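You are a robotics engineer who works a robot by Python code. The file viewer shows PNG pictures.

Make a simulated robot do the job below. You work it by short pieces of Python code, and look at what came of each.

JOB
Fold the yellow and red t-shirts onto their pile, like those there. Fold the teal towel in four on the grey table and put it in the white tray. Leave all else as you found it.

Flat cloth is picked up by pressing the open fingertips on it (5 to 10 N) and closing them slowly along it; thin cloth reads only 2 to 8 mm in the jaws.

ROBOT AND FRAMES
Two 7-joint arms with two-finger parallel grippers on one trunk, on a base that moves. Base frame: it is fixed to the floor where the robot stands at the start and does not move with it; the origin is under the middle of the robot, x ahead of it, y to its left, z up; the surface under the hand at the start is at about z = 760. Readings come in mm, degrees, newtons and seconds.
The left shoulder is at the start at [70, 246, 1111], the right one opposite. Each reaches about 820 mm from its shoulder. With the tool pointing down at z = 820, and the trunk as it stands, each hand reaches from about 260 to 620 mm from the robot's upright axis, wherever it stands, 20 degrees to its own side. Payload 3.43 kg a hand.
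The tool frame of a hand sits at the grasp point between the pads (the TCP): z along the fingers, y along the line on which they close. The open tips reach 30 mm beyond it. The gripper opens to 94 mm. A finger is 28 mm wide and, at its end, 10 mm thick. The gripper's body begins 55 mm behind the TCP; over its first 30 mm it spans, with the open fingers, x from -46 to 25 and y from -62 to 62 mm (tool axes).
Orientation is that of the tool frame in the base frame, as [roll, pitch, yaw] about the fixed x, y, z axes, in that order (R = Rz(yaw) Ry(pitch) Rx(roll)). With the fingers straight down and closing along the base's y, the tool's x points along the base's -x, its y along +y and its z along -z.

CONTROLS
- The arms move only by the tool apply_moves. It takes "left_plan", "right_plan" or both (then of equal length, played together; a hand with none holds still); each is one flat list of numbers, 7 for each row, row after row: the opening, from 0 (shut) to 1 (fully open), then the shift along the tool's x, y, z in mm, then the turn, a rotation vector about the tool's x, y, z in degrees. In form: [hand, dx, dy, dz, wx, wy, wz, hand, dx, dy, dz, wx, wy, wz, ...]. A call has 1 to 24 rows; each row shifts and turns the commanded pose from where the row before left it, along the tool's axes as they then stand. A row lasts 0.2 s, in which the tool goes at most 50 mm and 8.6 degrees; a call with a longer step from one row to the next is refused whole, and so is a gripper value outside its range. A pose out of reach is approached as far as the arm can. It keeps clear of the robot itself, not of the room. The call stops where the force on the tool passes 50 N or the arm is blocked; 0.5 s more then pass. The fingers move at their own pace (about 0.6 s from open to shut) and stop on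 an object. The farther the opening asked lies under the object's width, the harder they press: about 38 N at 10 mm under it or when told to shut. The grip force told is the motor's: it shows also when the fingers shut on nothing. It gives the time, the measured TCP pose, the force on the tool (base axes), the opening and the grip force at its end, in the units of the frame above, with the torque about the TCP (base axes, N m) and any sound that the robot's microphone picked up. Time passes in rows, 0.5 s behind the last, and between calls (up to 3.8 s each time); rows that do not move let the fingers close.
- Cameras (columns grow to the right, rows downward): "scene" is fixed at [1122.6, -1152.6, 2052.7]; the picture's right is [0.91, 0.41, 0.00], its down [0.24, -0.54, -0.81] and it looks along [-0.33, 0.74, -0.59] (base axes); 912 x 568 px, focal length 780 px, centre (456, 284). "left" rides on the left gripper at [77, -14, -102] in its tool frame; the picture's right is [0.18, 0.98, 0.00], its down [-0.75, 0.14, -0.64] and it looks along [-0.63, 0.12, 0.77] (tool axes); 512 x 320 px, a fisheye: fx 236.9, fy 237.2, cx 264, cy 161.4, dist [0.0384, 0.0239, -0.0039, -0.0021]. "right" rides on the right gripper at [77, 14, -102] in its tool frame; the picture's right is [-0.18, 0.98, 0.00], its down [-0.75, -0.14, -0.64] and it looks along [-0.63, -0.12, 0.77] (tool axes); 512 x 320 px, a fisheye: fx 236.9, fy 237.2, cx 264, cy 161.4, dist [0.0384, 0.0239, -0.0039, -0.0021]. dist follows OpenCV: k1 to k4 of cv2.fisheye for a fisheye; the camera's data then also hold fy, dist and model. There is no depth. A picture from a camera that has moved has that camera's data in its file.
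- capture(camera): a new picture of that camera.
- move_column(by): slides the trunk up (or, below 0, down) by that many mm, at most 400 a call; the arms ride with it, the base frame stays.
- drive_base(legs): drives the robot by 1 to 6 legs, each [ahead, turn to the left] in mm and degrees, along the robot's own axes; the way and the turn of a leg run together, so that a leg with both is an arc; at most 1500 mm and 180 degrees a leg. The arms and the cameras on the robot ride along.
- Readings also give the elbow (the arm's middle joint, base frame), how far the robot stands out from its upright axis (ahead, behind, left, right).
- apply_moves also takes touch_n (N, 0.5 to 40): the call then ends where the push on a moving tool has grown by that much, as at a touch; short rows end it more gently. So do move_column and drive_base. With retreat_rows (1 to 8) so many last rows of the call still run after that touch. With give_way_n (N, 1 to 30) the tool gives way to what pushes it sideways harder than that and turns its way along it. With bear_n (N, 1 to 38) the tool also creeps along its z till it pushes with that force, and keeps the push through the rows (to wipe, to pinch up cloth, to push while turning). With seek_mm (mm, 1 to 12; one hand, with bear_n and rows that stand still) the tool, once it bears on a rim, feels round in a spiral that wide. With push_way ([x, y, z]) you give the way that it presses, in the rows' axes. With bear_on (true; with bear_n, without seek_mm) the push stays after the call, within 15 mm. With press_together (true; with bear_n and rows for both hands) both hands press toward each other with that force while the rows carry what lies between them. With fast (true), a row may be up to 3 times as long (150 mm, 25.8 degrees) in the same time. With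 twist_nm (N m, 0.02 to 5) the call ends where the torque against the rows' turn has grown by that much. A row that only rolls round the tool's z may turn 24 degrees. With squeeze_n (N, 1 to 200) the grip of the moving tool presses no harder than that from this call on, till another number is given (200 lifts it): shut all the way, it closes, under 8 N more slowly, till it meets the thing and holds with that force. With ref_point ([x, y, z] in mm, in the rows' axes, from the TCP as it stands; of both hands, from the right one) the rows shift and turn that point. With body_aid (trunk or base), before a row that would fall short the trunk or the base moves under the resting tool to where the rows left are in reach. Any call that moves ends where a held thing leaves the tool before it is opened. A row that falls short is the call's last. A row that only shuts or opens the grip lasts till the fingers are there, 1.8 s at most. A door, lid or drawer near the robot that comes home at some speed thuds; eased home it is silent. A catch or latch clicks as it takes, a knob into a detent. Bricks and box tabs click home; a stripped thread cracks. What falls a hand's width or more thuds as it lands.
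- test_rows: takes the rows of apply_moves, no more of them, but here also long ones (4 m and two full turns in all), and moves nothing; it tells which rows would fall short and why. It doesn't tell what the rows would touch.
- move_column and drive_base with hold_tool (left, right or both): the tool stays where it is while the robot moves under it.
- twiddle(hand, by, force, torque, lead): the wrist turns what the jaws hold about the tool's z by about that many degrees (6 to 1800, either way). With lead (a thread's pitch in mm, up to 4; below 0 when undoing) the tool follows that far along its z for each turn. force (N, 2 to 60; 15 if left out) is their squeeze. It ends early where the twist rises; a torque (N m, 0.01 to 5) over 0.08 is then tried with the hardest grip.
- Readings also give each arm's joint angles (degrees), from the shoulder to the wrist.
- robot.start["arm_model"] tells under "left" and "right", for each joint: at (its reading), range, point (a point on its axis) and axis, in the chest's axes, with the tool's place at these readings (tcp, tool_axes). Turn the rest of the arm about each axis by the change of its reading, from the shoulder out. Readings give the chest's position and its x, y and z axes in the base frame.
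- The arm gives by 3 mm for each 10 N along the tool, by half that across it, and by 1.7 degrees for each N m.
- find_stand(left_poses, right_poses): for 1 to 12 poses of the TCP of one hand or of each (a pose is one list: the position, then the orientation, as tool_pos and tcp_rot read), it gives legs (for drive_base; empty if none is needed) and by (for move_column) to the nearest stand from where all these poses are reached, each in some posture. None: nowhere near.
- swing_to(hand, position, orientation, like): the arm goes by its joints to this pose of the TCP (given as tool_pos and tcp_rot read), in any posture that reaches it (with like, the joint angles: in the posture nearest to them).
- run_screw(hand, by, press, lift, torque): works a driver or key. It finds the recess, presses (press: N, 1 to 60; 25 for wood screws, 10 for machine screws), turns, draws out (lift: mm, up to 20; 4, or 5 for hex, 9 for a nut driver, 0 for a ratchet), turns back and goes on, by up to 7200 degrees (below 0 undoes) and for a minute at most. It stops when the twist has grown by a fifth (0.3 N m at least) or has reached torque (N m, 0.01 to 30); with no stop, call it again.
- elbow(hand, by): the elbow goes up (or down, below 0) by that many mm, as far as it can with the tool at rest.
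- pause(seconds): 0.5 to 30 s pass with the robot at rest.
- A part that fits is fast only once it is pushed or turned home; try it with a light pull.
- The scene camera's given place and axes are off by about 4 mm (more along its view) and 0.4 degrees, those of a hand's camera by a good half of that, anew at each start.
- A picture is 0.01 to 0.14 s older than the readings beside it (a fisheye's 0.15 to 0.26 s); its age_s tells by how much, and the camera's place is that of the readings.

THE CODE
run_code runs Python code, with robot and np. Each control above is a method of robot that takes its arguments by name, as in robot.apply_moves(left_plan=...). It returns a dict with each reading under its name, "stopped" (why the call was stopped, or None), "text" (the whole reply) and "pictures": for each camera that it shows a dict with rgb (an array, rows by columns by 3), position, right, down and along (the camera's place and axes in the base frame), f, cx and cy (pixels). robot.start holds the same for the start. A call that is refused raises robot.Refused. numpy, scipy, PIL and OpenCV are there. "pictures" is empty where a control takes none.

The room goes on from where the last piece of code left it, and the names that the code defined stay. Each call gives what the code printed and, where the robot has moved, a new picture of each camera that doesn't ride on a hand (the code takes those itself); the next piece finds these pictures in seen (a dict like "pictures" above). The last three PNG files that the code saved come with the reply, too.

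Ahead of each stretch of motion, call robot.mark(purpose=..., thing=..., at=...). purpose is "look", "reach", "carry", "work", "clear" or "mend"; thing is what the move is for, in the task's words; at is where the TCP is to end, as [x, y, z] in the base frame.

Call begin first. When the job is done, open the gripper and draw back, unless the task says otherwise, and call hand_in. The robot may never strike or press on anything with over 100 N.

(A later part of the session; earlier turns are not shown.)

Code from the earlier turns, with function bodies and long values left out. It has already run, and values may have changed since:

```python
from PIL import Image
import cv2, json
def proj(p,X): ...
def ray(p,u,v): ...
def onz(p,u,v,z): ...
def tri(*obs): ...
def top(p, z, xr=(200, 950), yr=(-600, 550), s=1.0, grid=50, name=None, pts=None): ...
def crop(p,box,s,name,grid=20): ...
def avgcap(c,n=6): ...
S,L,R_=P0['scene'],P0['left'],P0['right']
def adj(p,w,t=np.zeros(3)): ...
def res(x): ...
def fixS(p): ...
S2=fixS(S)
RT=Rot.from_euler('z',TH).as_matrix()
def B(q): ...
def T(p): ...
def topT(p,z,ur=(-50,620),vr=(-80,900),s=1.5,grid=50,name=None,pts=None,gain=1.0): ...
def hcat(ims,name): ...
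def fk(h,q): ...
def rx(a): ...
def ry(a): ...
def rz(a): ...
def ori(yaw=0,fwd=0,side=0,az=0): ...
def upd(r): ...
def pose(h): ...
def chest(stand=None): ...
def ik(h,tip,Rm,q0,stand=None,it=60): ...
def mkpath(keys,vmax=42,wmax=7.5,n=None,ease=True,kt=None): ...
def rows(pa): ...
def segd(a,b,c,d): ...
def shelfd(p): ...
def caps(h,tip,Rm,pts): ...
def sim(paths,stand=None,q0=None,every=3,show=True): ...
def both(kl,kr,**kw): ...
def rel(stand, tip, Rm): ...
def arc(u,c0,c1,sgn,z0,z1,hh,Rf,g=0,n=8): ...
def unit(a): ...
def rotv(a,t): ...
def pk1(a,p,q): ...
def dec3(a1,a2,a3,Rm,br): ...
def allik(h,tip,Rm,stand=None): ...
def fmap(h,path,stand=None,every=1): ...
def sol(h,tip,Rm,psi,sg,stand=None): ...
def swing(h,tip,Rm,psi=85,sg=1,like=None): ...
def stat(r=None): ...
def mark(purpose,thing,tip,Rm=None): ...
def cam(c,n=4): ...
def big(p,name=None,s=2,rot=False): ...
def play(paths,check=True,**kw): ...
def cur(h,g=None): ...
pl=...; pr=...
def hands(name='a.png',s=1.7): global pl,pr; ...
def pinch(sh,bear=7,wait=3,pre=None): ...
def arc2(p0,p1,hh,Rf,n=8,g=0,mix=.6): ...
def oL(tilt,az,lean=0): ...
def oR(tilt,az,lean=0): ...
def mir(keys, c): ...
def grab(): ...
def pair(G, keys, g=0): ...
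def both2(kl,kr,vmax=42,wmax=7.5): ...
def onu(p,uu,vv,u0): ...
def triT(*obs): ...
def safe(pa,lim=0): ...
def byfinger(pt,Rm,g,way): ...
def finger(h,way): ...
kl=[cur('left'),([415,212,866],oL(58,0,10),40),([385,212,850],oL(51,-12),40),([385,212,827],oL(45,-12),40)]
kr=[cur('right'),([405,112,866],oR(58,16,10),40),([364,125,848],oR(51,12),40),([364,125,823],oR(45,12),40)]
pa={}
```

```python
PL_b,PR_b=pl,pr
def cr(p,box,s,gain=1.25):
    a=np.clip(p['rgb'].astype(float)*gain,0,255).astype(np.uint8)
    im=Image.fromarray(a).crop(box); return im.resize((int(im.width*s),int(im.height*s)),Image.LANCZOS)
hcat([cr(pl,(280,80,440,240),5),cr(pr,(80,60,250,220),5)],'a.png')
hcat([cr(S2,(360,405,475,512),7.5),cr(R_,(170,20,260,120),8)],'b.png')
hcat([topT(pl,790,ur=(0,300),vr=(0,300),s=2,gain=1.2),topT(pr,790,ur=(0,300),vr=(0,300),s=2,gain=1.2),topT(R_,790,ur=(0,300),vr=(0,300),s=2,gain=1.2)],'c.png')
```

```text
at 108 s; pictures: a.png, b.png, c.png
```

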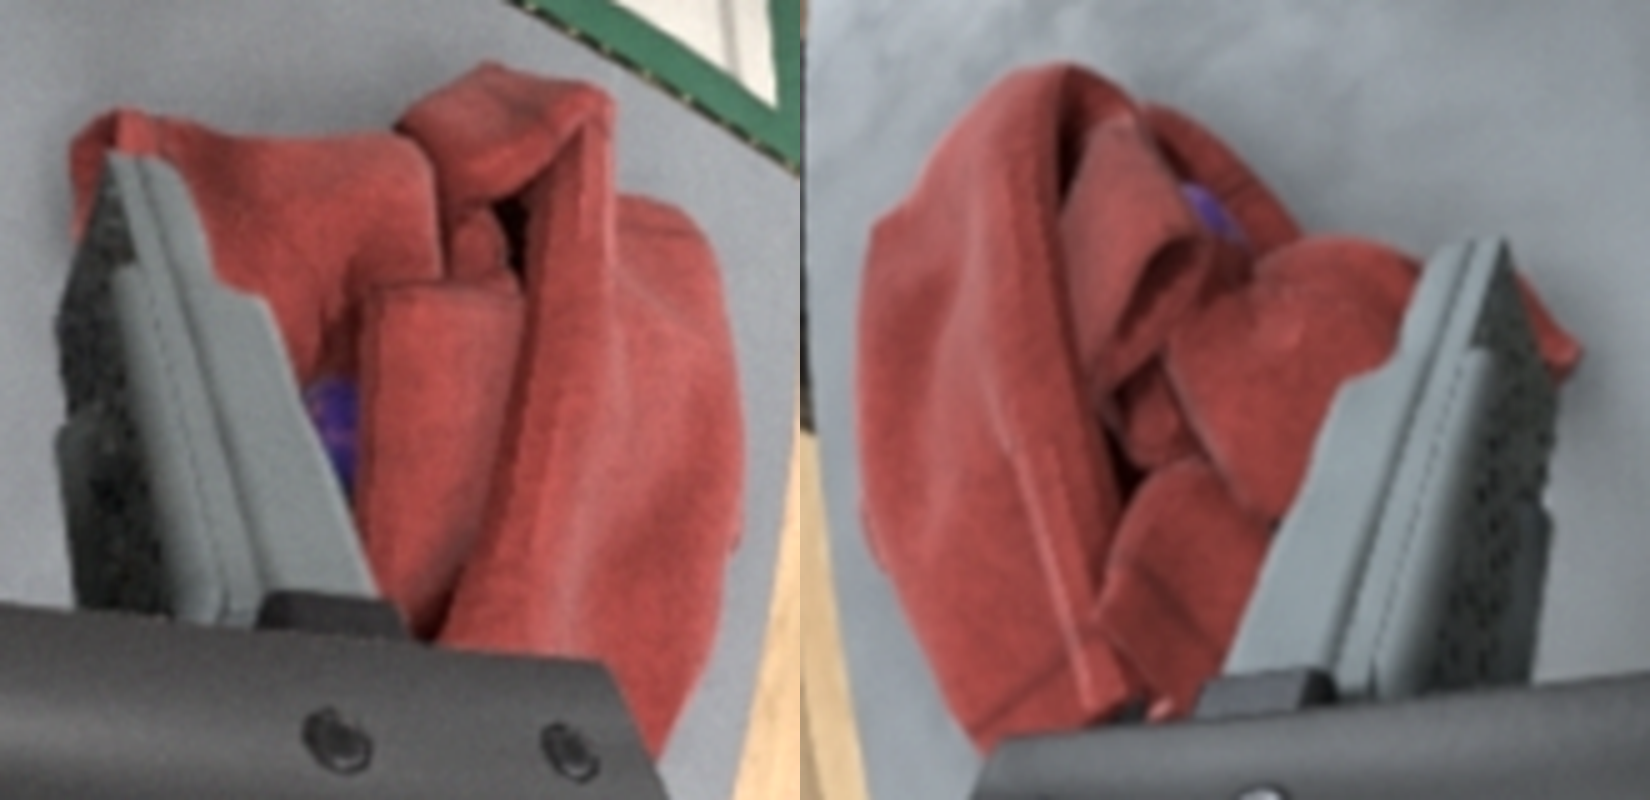

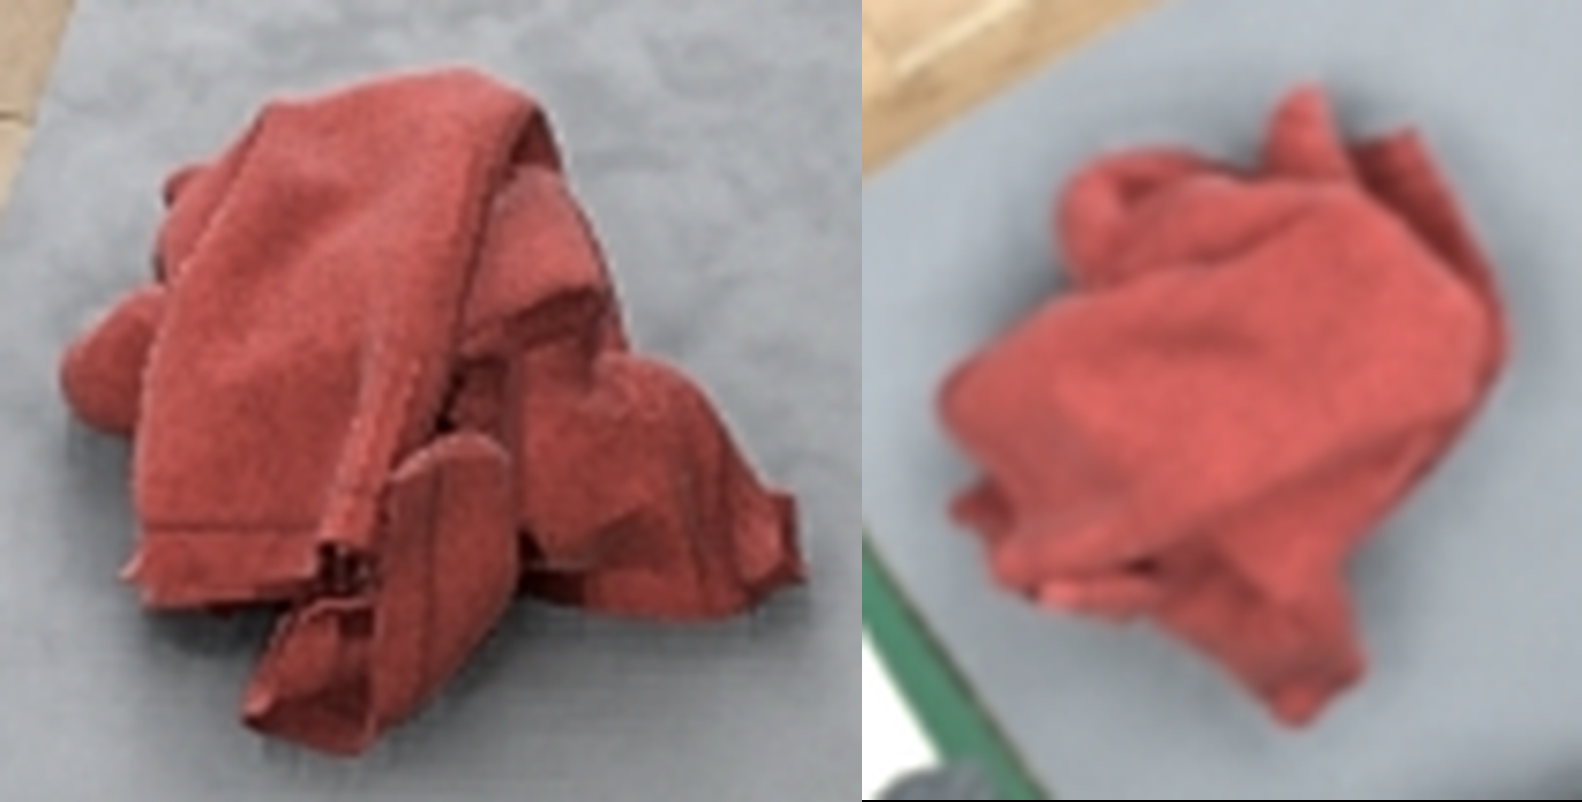

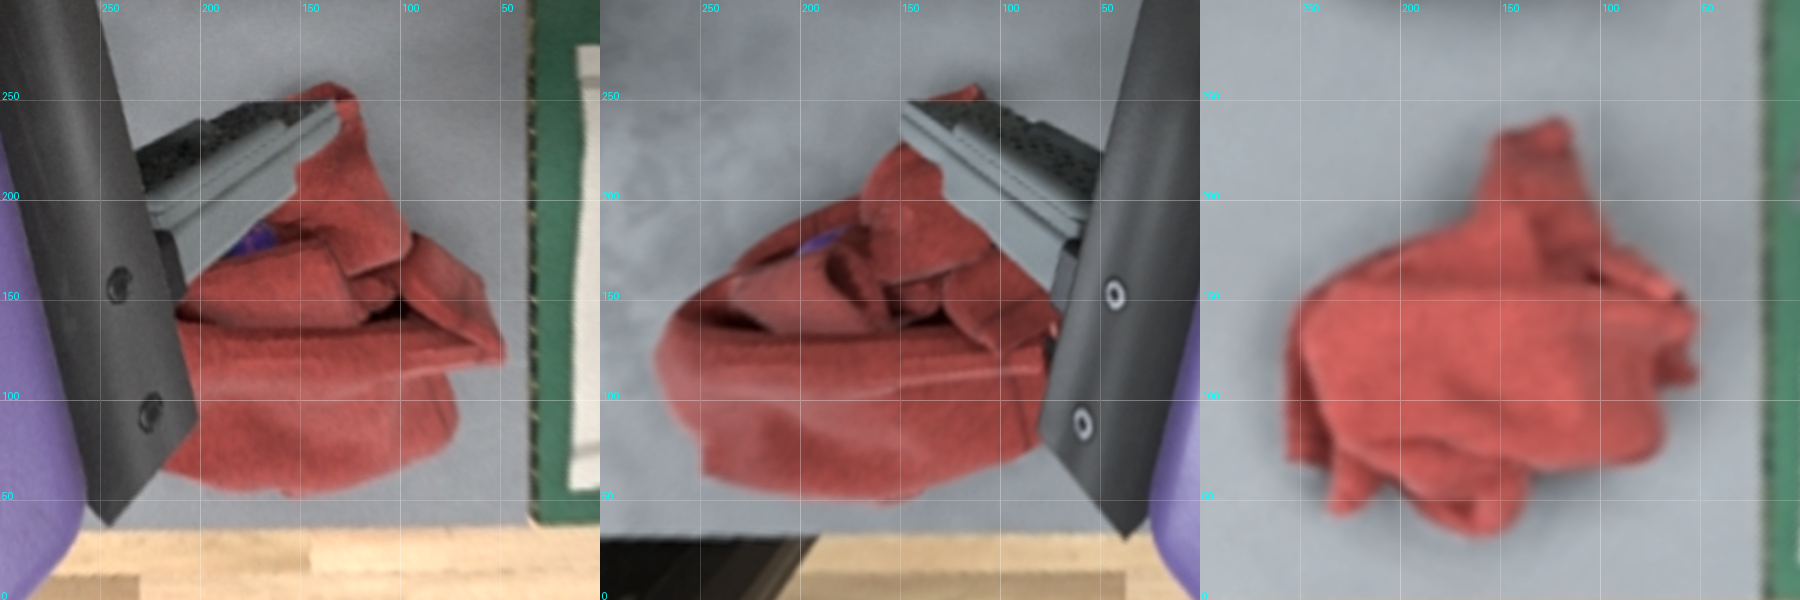

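```python
mark('reach','red t-shirt',[170,20,900])
pa=both2([cur('left'),([280,270,900],oL(45,14),44)],[cur('right'),([275,0,900],oR(42,14),44)])
if safe(pa,0):
    r=play(pa)
    r=upd(robot.drive_base(legs=[[-110,0]])); stat(r)
    pl=cam('left'); pr=cam('right'); ps=cam('scene')
    hcat([cr(pl,(150,0,450,200),2.8),cr(pr,(60,0,360,200),2.8)],'a.png')
```

```text
{'err': 0, 'shelf': 36, 'arms': 125, 'table': 129}
l tip [279.8 269.5 900.3] z [ 0.18 -0.69 -0.71] x [ 0.17 -0.69  0.71] F [ 0.5  0.5 -0.7] w 42.9 g 0.0 q [ 58  21 108 116  27  76   1] el [253. 746. 971.]
r tip [274.4   0.  899.3] z [ 0.16  0.65 -0.74] x [0.18 0.72 0.67] F [-1.4 -1.   0.8] w 44.4 g 0.1 q [  72   84  103   86  100   99 -121] el [ -85.  -61. 1098.]
chest [-113.  484. 1111.] -10.5 t 108.7
l tip [172.4 289.4 900. ] z [ 0.17 -0.68 -0.71] x [ 0.17 -0.69  0.71] F [ 1.6  0.2 -0.6] w 42.9 g 0.1 q [ 58  21 108 116  27  76   1] el [146. 765. 971.]
r tip [167.1  19.6 899.8] z [ 0.16  0.65 -0.74] x [0.18 0.72 0.67] F [-1.6  0.2  0.2] w 44.4 g 0.0 q [  72   84  103   86  100   99 -121] el [-192.  -42. 1099.]
chest [-220.  504. 1111.] -10.6 t 110.5
at 110 s; pictures: scene, a.png
```

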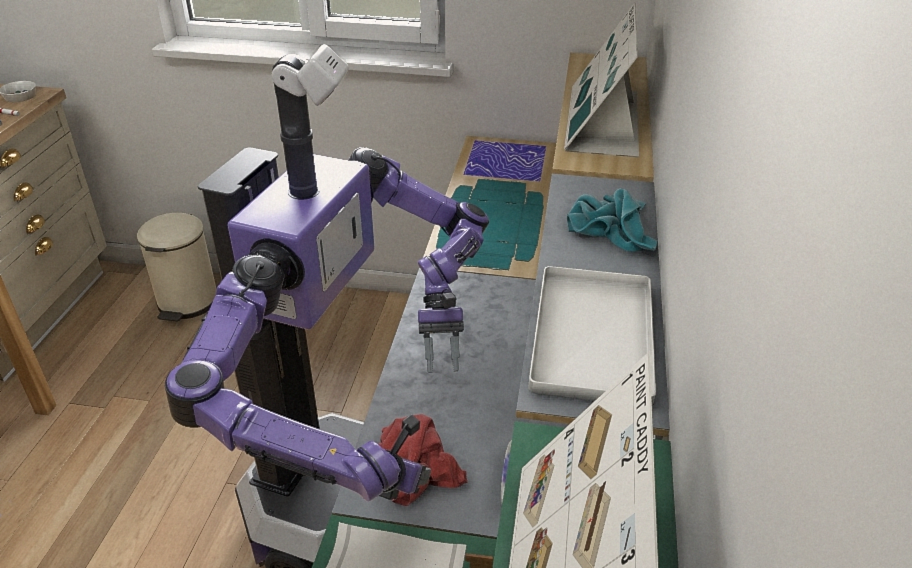

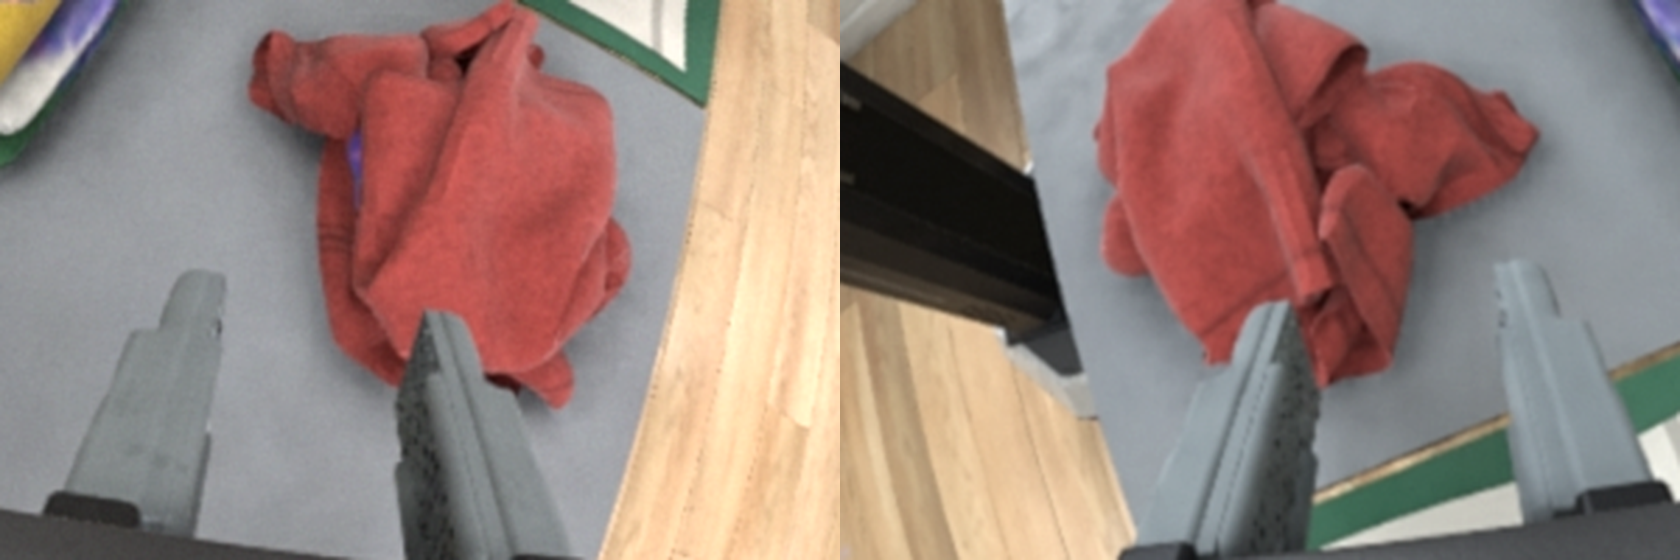

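```python
def cropg(p,box,s,grid=10,gam=1.0,gain=1.3):
    q=dict(p); a=p['rgb'].astype(float)
    bl=cv2.GaussianBlur(a,(0,0),2.5); a=a+0.9*(a-bl)
    q['rgb']=np.clip(a*gain,0,255).astype(np.uint8); crop(q,box,s,'_t.png',grid); im=Image.open('_t.png').copy()
    import os; os.remove('_t.png'); return im
pr=cam('right',10)
hcat([cropg(pr,(185,45,285,145),9),cropg(S2,(370,450,440,510),12)],'a.png')
```

```text
at 110 s; pictures: a.png
```

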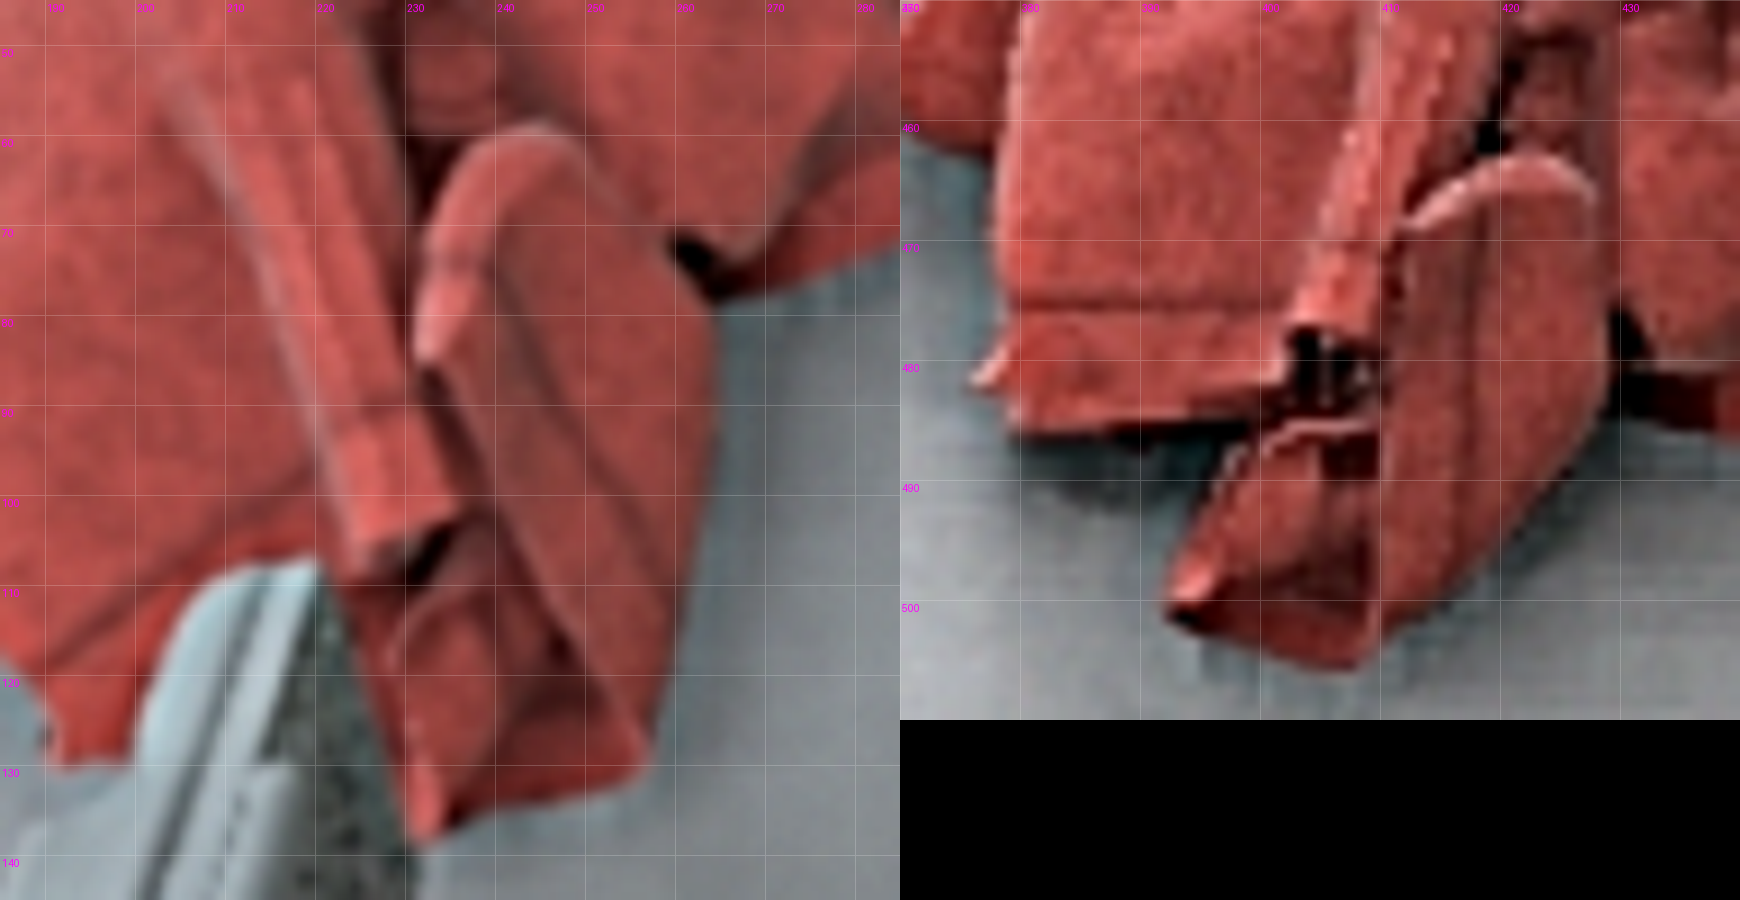

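```python
for n,a,b in(('tube end',(230.5,103.7),(406,477.4)),('tube end near',(225,106.5),(402.8,477)),('tube end far',(236,101.5),(409,478)),('stitch',(226,91.5),(407.5,470.5)),('tip2',(233,85),(412,468.7)),('top2',(245,59),(422.5,463)),('pointy',(232.5,138),(392.5,501)),('low',(257,130),(409,505)),('drape near',(191,130),(379,486))):
    print(n,triT((pr,*a),(S2,*b)))
print(triT((pr,230.5,103.7),(PR_b,140,202),(S2,406,477.4)), triT((pr,230.5,103.7),(pl,150+518/2.8,8/2.8)))
```

```text
tube end (array([136. ,  77.4, 802.6]), array([1.2, 1.2]))
tube end near (array([129.4,  77.1, 802.6]), array([1., 1.]))
tube end far (array([142.4,  76.9, 802.8]), array([1.4, 1.4]))
stitch (array([136.7,  90.5, 808.1]), array([1.6, 1.6]))
tip2 (array([147. ,  89.9, 816.9]), array([2.2, 2.2]))
top2 (array([167.3, 107.1, 821.6]), array([5.2, 5.2]))
pointy (array([113.8,  51.1, 756.1]), array([2.6, 2.6]))
low (array([147.8,  47.7, 756.3]), array([1.8, 1.8]))
drape near (array([ 72.6,  81.4, 761. ]), array([4., 4.]))
(array([137.3,  71.3, 814.1]), array([2.6, 1.7, 2.4])) (array([142.2,  72.7, 815. ]), array([3., 3.]))
at 110 s; pictures: none, as the robot has not moved
```

```python
mark('reach','red t-shirt',[136,82,860])
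r=upd(robot.drive_base(legs=[[0,-27]])); stat(r)
pa={'left':mkpath([cur('left'),([100,95,880],oL(18,0),34),([134,84,860],oL(8,0),30)])}
sim(pa,every=4)
if safe(pa,0):
    r=play(pa)
    if r:
        pl=cam('left',6); hcat([cropg(pl,(190,30,350,170),6)],'a.png')
```

```text
l tip [ 34.9 136.2 900.5] z [-0.15 -0.69 -0.71] x [-0.15 -0.69  0.71] F [ 1.5 -0.2 -0.7] w 42.9 g 0.1 q [ 58  21 108 116  27  76   1] el [225. 573. 971.]
r tip [ -91.1 -102.6  900.6] z [ 0.43  0.51 -0.74] x [0.48 0.56 0.67] F [-1.5  0.6  0.6] w 44.4 g 0.0 q [  72   84  103   86  100   99 -121] el [-440.    4. 1099.]
chest [-221.  504. 1111.] -37.1 t 112.4
 0 l e0 q[ 58  21 108 116  27  76   1] el[224 573 971] sh108 | arms 256
 4 l e0 q[ 73   8 104  91  35  95  -4] el[ 213  497 1031] sh88 | arms 252
 7 l e0 q[ 80  -4  99  62  42 104 -20] el[ 178  447 1064] sh115 | arms 246
{'err': 0, 'shelf': 88, 'arms': 246, 'table': 154}
{'err': 0, 'shelf': 88, 'arms': 246, 'table': 154}
l tip [133.9  84.1 859.8] z [ 0.   -0.14 -0.99] x [ 0.   -0.99  0.14] F [ 0.1 -0.  -0.3] w 30.9 g 0.0 q [ 80  -4  98  63  43 103 -19] el [ 179.  448. 1066.]
r tip [ -91.2 -102.8  900.5] z [ 0.43  0.51 -0.74] x [0.48 0.56 0.67] F [-1.2  0.   1.2] w 44.4 g 0.1 q [  72   84  103   86  100   99 -121] el [-440.    4. 1099.]
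chest [-221.  504. 1111.] -37.1 t 114.6
at 115 s; pictures: scene, a.png
```

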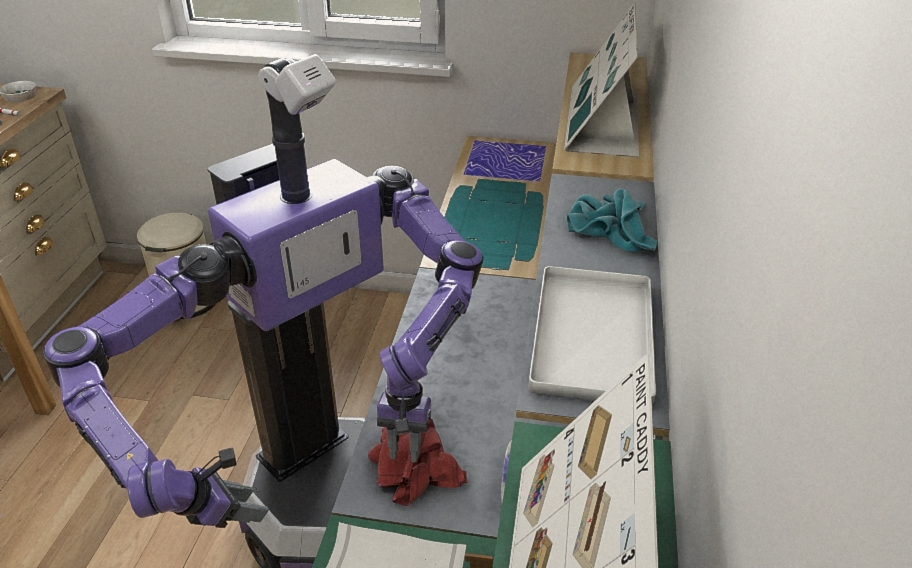

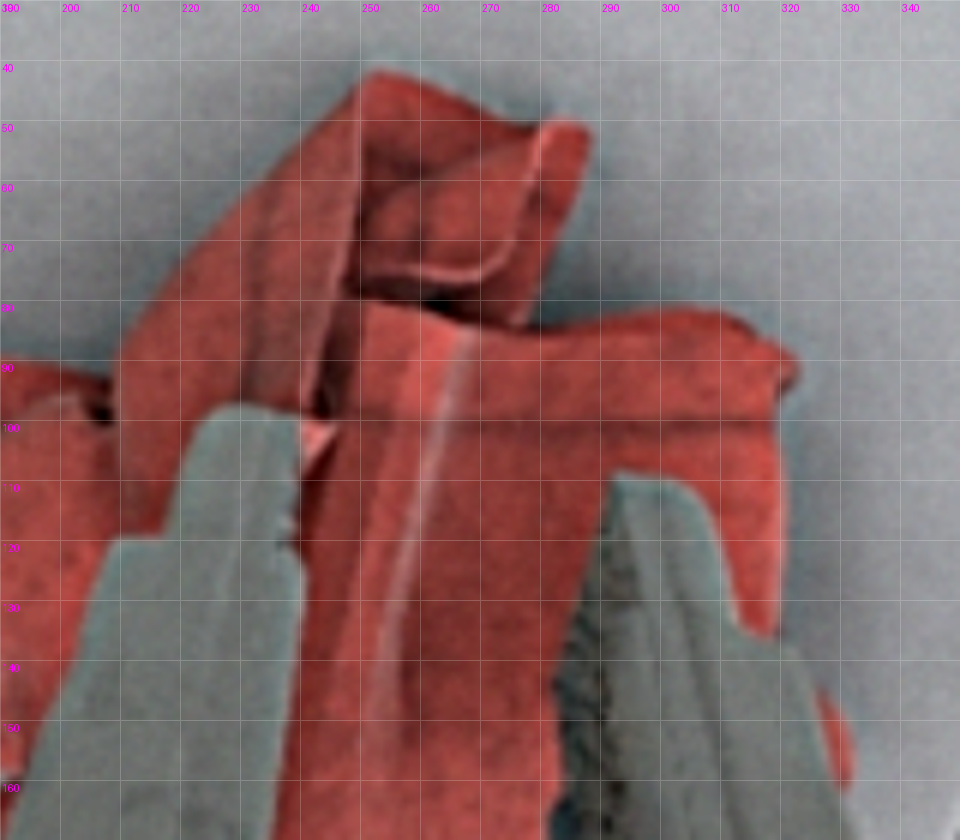

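```python
for n,a,b,c_ in(('tube end',(230.5,103.7),(259.5,82.3),(140,202)),('near',(225,106.5),(268,85),None),('far',(236,101.5),(251,79.5),None),('stitch',(226,91.5),(256,99.5),None),('tip2',(233,85),(243,100),(138.5,183)),('pointy',(232.5,138),(285,50),None),('low',(257,130),(252,42),None)):
    o=[(pr,*a),(pl,*b)]+([(PR_b,*c_)] if c_ else [])
    print(n,triT(*o))
```

```text
tube end (array([139.7,  69.4, 820.8]), array([1.4, 1.9, 0.5]))
near (array([133.6,  68.1, 825.3]), array([1.1, 1.1]))
far (array([147. ,  64.1, 835.9]), array([1.4, 1.4]))
stitch (array([141. ,  78.9, 833.1]), array([1.5, 1.5]))
tip2 (array([150. ,  84. , 829.6]), array([0.9, 3. , 2.2]))
pointy (array([122.7,  42.3, 793.3]), array([1.3, 1.3]))
low (array([151.1,  41.4, 784.8]), array([1.2, 1.2]))
at 115 s; pictures: none, as the robot has not moved
```

```python
Rg=oL(6,0)
pa={'left':mkpath([cur('left'),([137,76,838],Rg,25),([137,76,803],Rg,25)],vmax=16)}
pa['left']+=mkpath([([137,76,803],Rg,25),([139,76,803],Rg,16),([141,76,803],Rg,0),([141,76,803],Rg,0)],n=4,kt=[0,2,3,4],ease=False)[1:]
mark('reach','red t-shirt',[141,76,803])
r=play(pa)
pl=cam('left'); ps=cam('scene'); hcat([cropg(pl,(190,30,350,170),4.5 and 5),cropg(ps,(360,420,460,520),7)],'a.png')
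```

```text
l tip [141.1  75.9 803.5] z [-0.   -0.1  -0.99] x [ 0.   -0.99  0.1 ] F [-0.7 -0.2  0.2] w 2.1 g 38.2 q [ 76  -9  96  51  43  98 -23] el [ 156.  433. 1045.]
r tip [ -91.2 -102.8  900.5] z [ 0.43  0.51 -0.74] x [0.48 0.56 0.67] F [-1.2  0.4  1. ] w 44.4 g 0.1 q [  72   84  103   86  100   99 -121] el [-440.    4. 1099.]
chest [-221.  504. 1111.] -37.1 t 117.5
at 118 s; pictures: scene, a.png
```

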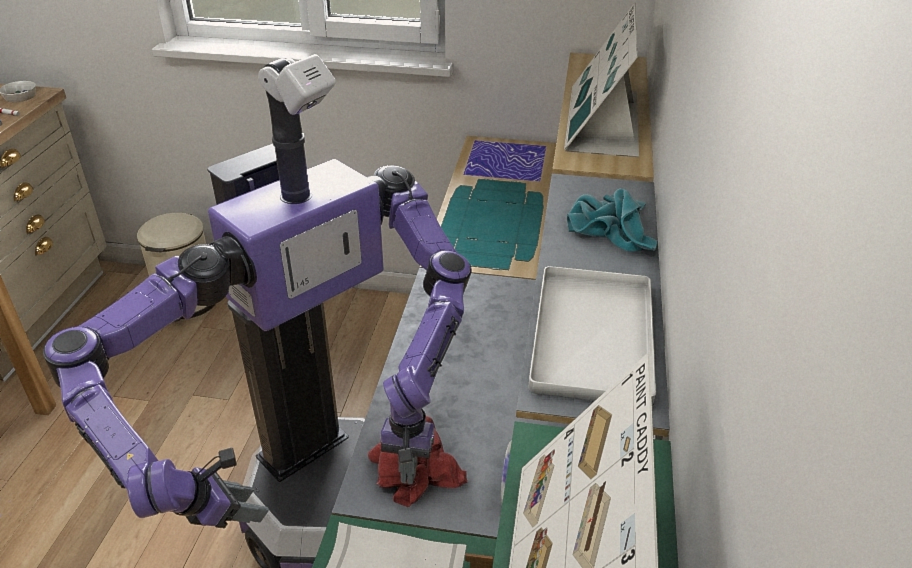

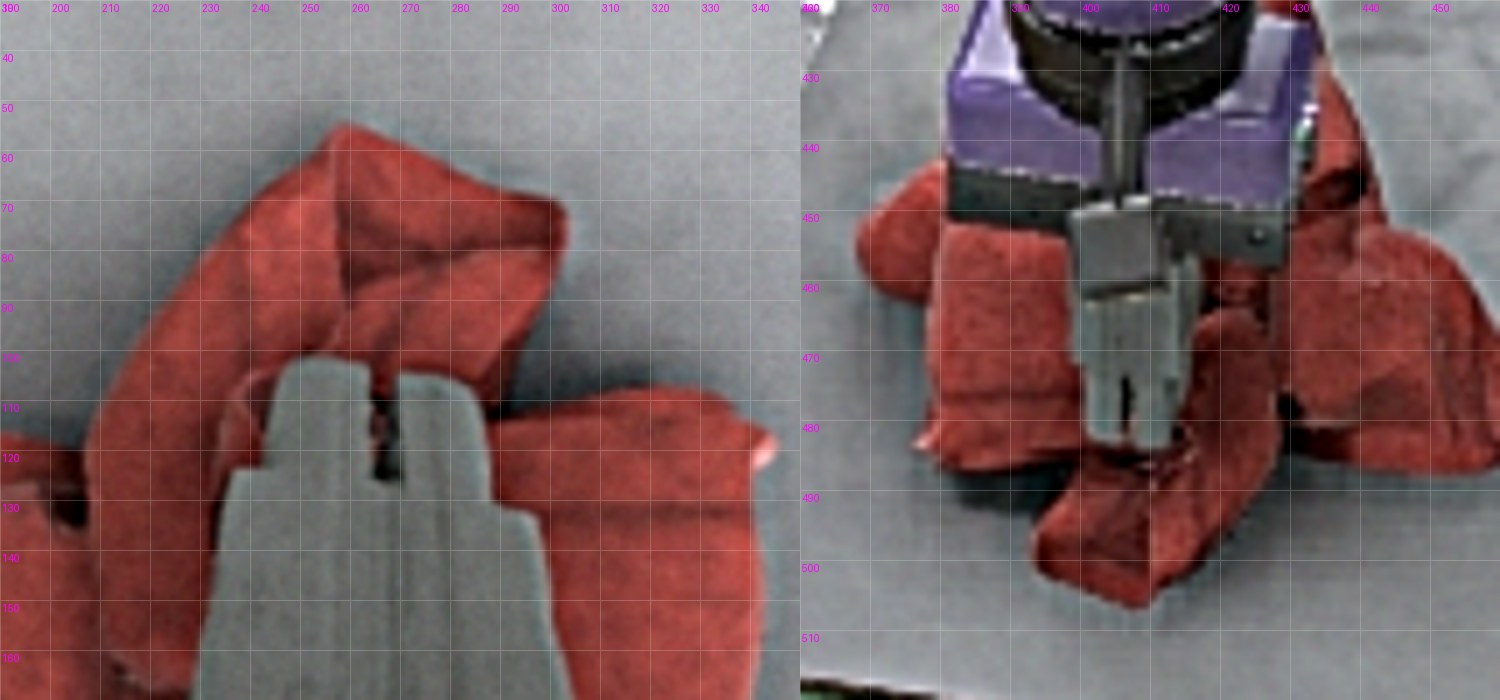

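```python
kl=[cur('left',0),([138,120,900],oL(20,0),0),([125,220,1100],oL(48,10),0),([115,270,1335],oL(68,25),0)]
kr=[cur('right'),([-60,20,1000],oR(60,50),60)]
pa=both(kl,kr)
fmap('left',pa['left'],None,3); sim(pa,every=3)
if safe(pa,0):
    mark('work','red t-shirt',*kl[-1][:2])
    r=play(pa)
    if r:
        hands(); ps=cam('scene')
```

```text
psi    |        |        |        |        |        | (| = -45,0,45,90,135,180)  j6>0 / j6<0
l  0  51  ..................+++++++++++++++++++++++++++....   ..................+++++++++++++++++++++++++++....
l  3  87  ..............+++#########################++++...   .............+...+++######################++++...
l  6 117  ............s..ss+#####################+++++.....   ............sss.s+#####################+++++.....
l  9 129  ...................+++#############+++++.........   ...................+++#############+++++.........
l 12 124  .....................++#########+++++............   .....................++#########+++++............
l 14 119  .....................++########+++++.............   .....................++########+++++.............
 0 l e0 q[ 76  -9  96  51  43  98 -23] el[ 155  433 1045] sh140 | r e0 q[  72   84  103   85  100   99 -121] el[-439    3 1098] sh427 | arms 238
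 3 l e0 q[ 77  11 103  87  41  98  -9] el[ 227  510 1055] sh68 | r e0 q[  72   87  103   91  105   96 -116] el[-453   10 1104] sh427 | arms 271
 6 l e0 q[ 79  29 114 117  37  99   6] el[ 264  590 1073] sh29 | r e0 q[  72   91  104   99  112   90 -111] el[-471   20 1111] sh429 | arms 307
 9 l e0 q[ 87  35 127 129  36 104  16] el[ 272  623 1114] sh22 | r e0 q[  72   95  104  106  119   84 -105] el[-487   31 1117] sh423 | arms 309
12 l e0 q[104  33 132 124  35 114  19] el[ 260  622 1193] sh72 | r e0 q[  74   99  104  113  126   78 -100] el[-501   43 1123] sh411 | arms 339
14 l e0 q[112  31 132 119  33 116  19] el[ 248  621 1225] sh105 | r e0 q[ 74 100 104 116 128  76 -98] el[-506   47 1124] sh407 | arms 360
{'err': 0, 'shelf': 22, 'arms': 238, 'table': 98}
{'err': 0, 'shelf': 22, 'arms': 238, 'table': 98}
l tip [ 113.1  270.5 1334.4] z [ 0.39 -0.84 -0.38] x [ 0.16 -0.34  0.93] F [ 1.9 -0.1 -1.4] w 2.1 g 37.3 q [110  30 134 119  31 118  18] el [ 249.  615. 1221.]
r tip [ -60.2   20.3 1000.2] z [ 0.66  0.56 -0.5 ] x [0.38 0.33 0.86] F [-1.6  0.1  0.3] w 59.4 g 0.1 q [ 76 100 102 116 128  76 -98] el [-506.   47. 1122.]
chest [-221.  504. 1111.] -37.1 t 121.2
at 127 s; pictures: scene, a.png
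```

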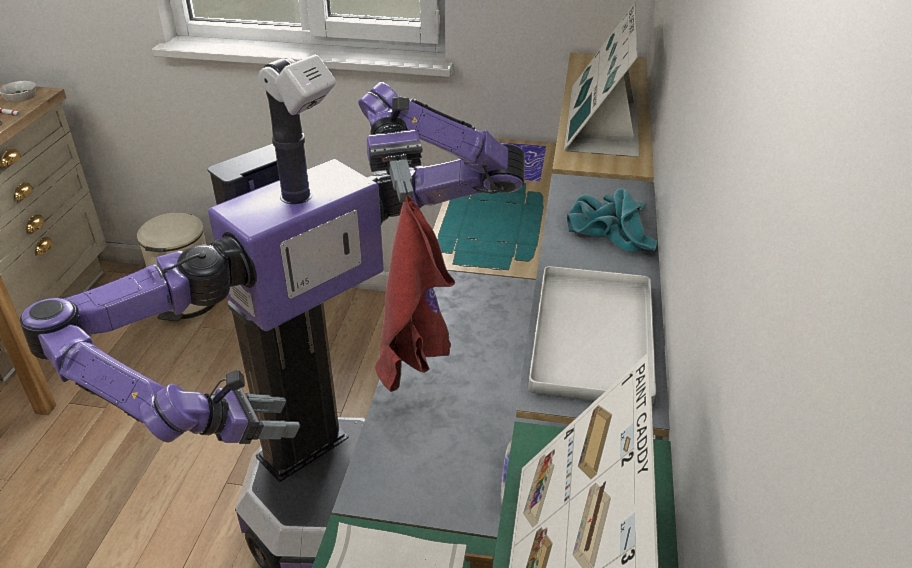

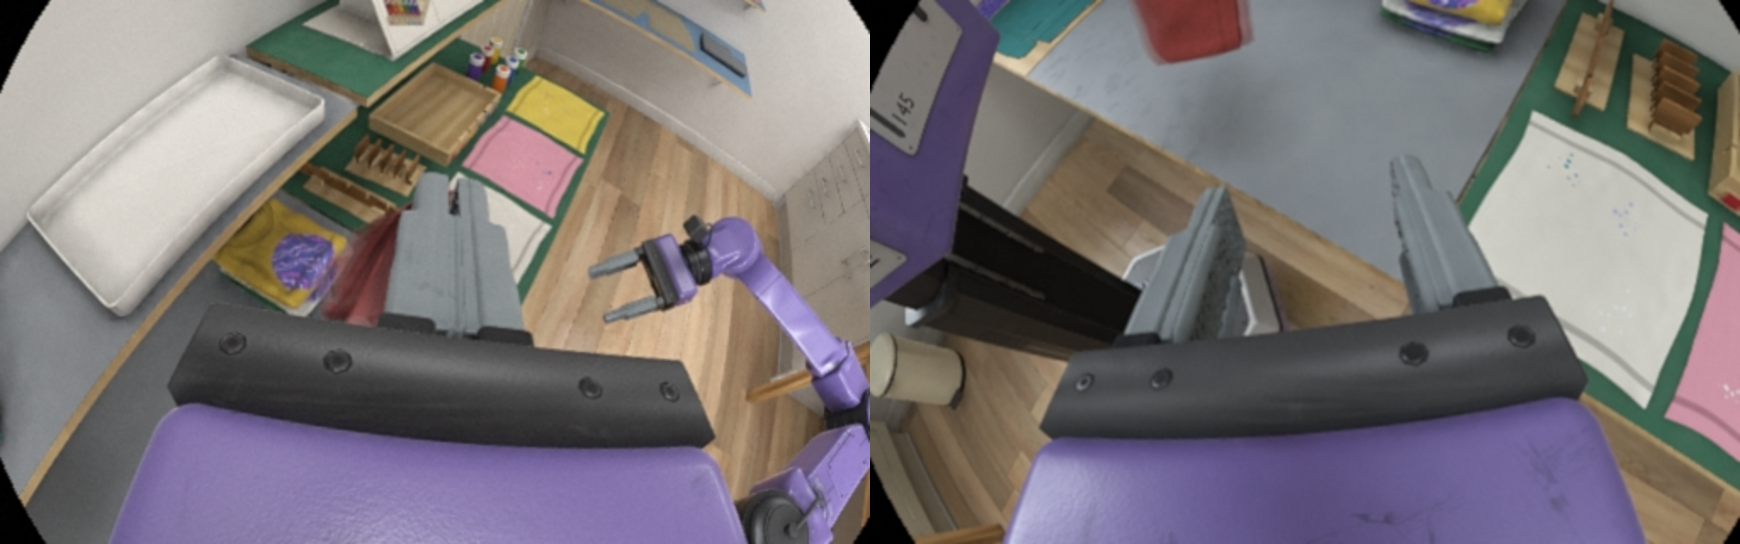

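```python
a=[cam('scene',1) for i in range(3)]
hcat([cropg(p_,(365,185,465,400),4,20,gain=1.5) for p_ in a],'a.png'); print(robot.capture(camera='scene').get('time'))
```

```text
None
at 129 s; pictures: a.png
```

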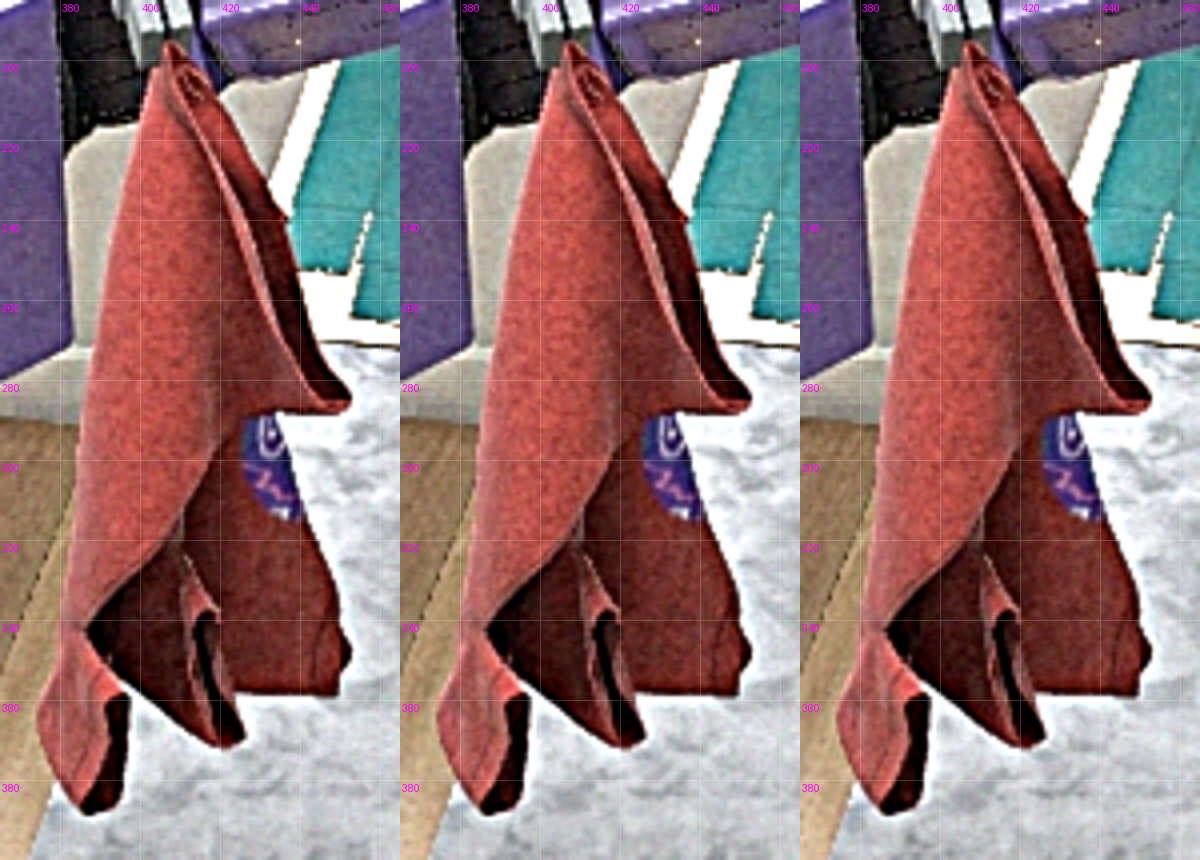

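```python
def onsphere(p,uu,vv,c,Rr):
    d=RT.T@ray(p,uu,vv); o=T(p['position'])-c; b=o@d; D=b*b-(o@o-Rr*Rr)
    return [(T(p['position'])+d*t).round() for t in(-b-np.sqrt(max(D,0)),-b+np.sqrt(max(D,0)))]
print(onsphere(a[2],451,286,pose('left')[0],315))
mark('carry','red t-shirt',[58,562,1334])
r=upd(robot.drive_base(legs=[[-138,37]])); stat(r)
tl=pose('left')[0]
pa={'right':mkpath([cur('right'),([tl[0]+40,tl[1]-260,1130],oR(85,10),60)])}
fmap('right',pa['right'],None,3)
if safe(pa,0):
    mark('reach','red t-shirt',*pa['right'][-1][:2])
    r=play(pa)
```

```text
[array([ 242.,  -15., 1365.]), array([ 170.,  394., 1050.])]
l tip [  58.3  563.5 1335. ] z [ 0.82 -0.43 -0.38] x [ 0.33 -0.17  0.93] F [ 1.2  1.6 -1.1] w 2.1 g 37.8 q [111  30 133 119  31 119  18] el [ -41.  919. 1223.]
r tip [  70.7  258.8 1000.5] z [ 0.19  0.85 -0.5 ] x [0.11 0.49 0.87] F [-1.2 -1.   0.8] w 59.4 g 0.3 q [ 76 100 102 116 128  76 -98] el [-300.   12. 1122.]
chest [-349.  548. 1111.] -0.0 t 131.4
     psi    |        |        |        |        |        | (| = -45,0,45,90,135,180)  j6>0 / j6<0
r  0 116  ...++++++....+++...............+#++..............   ..++++#####++++++..............+#++..............
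r  3 111  .........+++...+++............+++................   ........+##+++++++............+#+................
{'err': 0, 'shelf': 202, 'arms': 320, 'table': 245}
l tip [  58.8  563.1 1334.9] z [ 0.82 -0.43 -0.38] x [ 0.33 -0.17  0.93] F [ 1.4  1.4 -0.6] w 2.1 g 37.9 q [111  30 133 119  31 119  18] el [ -41.  919. 1223.]
r tip [  98.4  303.3 1129.6] z [ 0.18  0.98 -0.09] x [0.01 0.09 1.  ] F [-1.9 -2.   1.6] w 59.4 g 0.1 q [  86   93  101  112  153   73 -101] el [-266.   11. 1115.]
chest [-349.  547. 1111.] 0.0 t 133.3
at 134 s; pictures: scene
```

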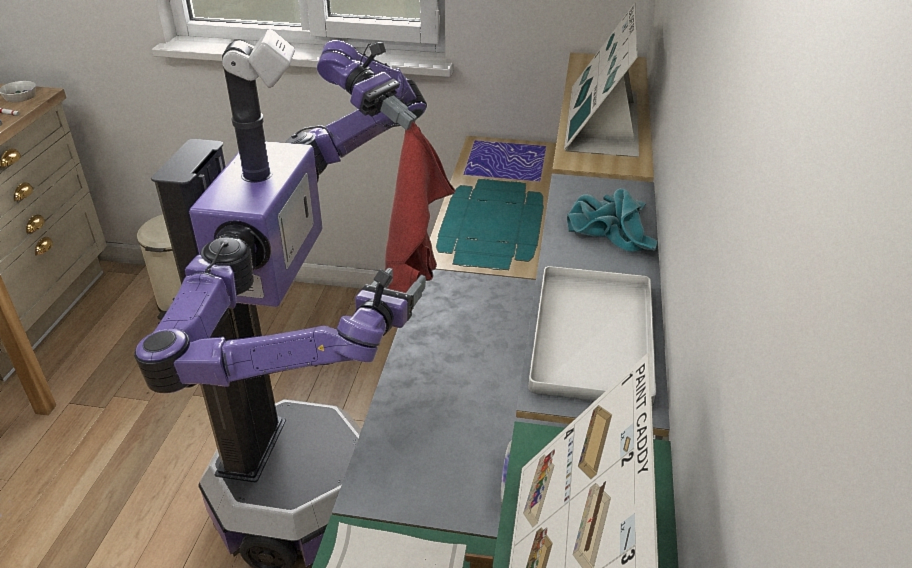

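```python
pr=cam('right',2); ps=cam('scene',2)
hcat([cr(pr,(0,0,512,240),2.4),cropg(ps,(380,130,490,350),3,20,gain=1.4)],'a.png')
```

```text
at 137 s; pictures: a.png
```

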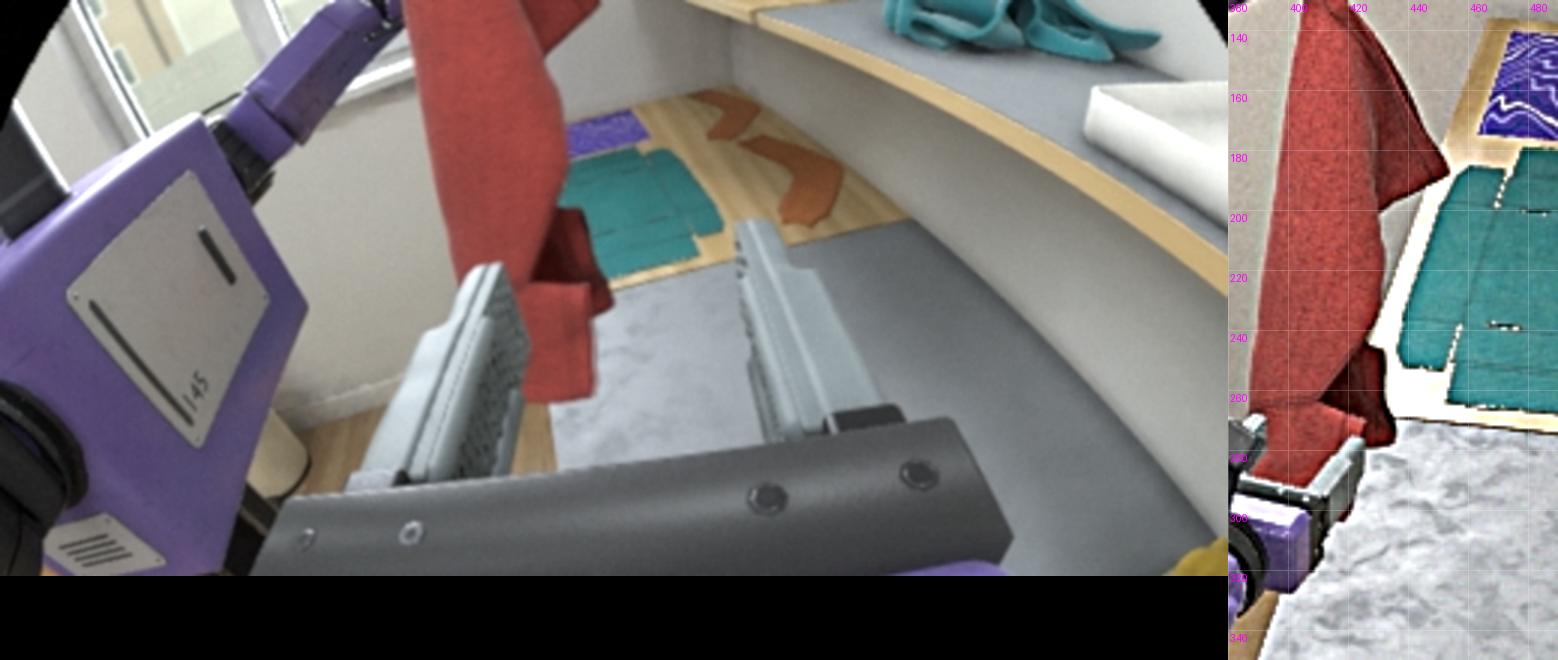

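```python
g0=np.array([113.1,270.5,1334.4]); g1=pose('left')[0]
def moved(p,ga,gb,ang):
    # camera that sees the present shirt as p saw it before
    Q=RT@rz(ang)@RT.T; q=dict(p); q['position']=B(gb+rz(ang)@(T(p['position'])-ga))
    for k in('right','down','along'): q[k]=Q@p[k]
    return q
S_old=moved(a[2],g0,g1,37.1)
for n,u0,u1 in(('corner',(452.5,286),(453.5,187)),('armpit',(386,343),(408,265)),('cuff',(397,359),(425,271)),('sleeve2',(425,369),(435,276))):
    X,e=triT((S_old,*u0),(ps,*u1)); print(n,X,e,(X-g1).round(),np.linalg.norm(X-g1).round())
for n,u0,u1 in(('armpit',(530/2.4,288/2.4),(408,265)),('cuff',(590/2.4,286/2.4),(425,271)),('sleeve2',(612/2.4,303/2.4),(435,276)),('notch',(543/2.4,55/2.4),(430,201))):
    X,e=triT((pr,*u0),(ps,*u1)); print(n,X,e,(X-g1).round(),np.linalg.norm(X-g1).round())
pl=cam('left',2); hcat([cropg(a[2],(390,185,460,300),7,20,gain=1.6),cropg(ps,(390,110,460,225),7,20,gain=1.6),cr(pl,(150,80,330,200),4)],'a.png')
```

```text
corner [ 141.8  595.7 1169.1] [3.6 3.6] [  83.   33. -166.] 188.0
armpit [  51.4  499.7 1018.4] [2.7 2.7] [  -7.  -63. -317.] 323.0
cuff [  92.6  493.2 1009.3] [0.9 0.9] [  34.  -70. -326.] 335.0
sleeve2 [103.1 555.4 950.7] [0.3 0.3] [  44.   -8. -384.] 387.0
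armpit [  48.   508.9 1011.6] [3.4 3.4] [ -11.  -54. -323.] 328.0
cuff [ 86.2 520.6 991.6] [3.2 3.2] [  27.  -43. -343.] 347.0
sleeve2 [ 98.2 580.3 932.6] [0.8 0.8] [  39.   17. -402.] 405.0
notch [  94.3  561.6 1151.3] [1.1 1.1] [  36.   -2. -184.] 187.0
at 137 s; pictures: a.png
```

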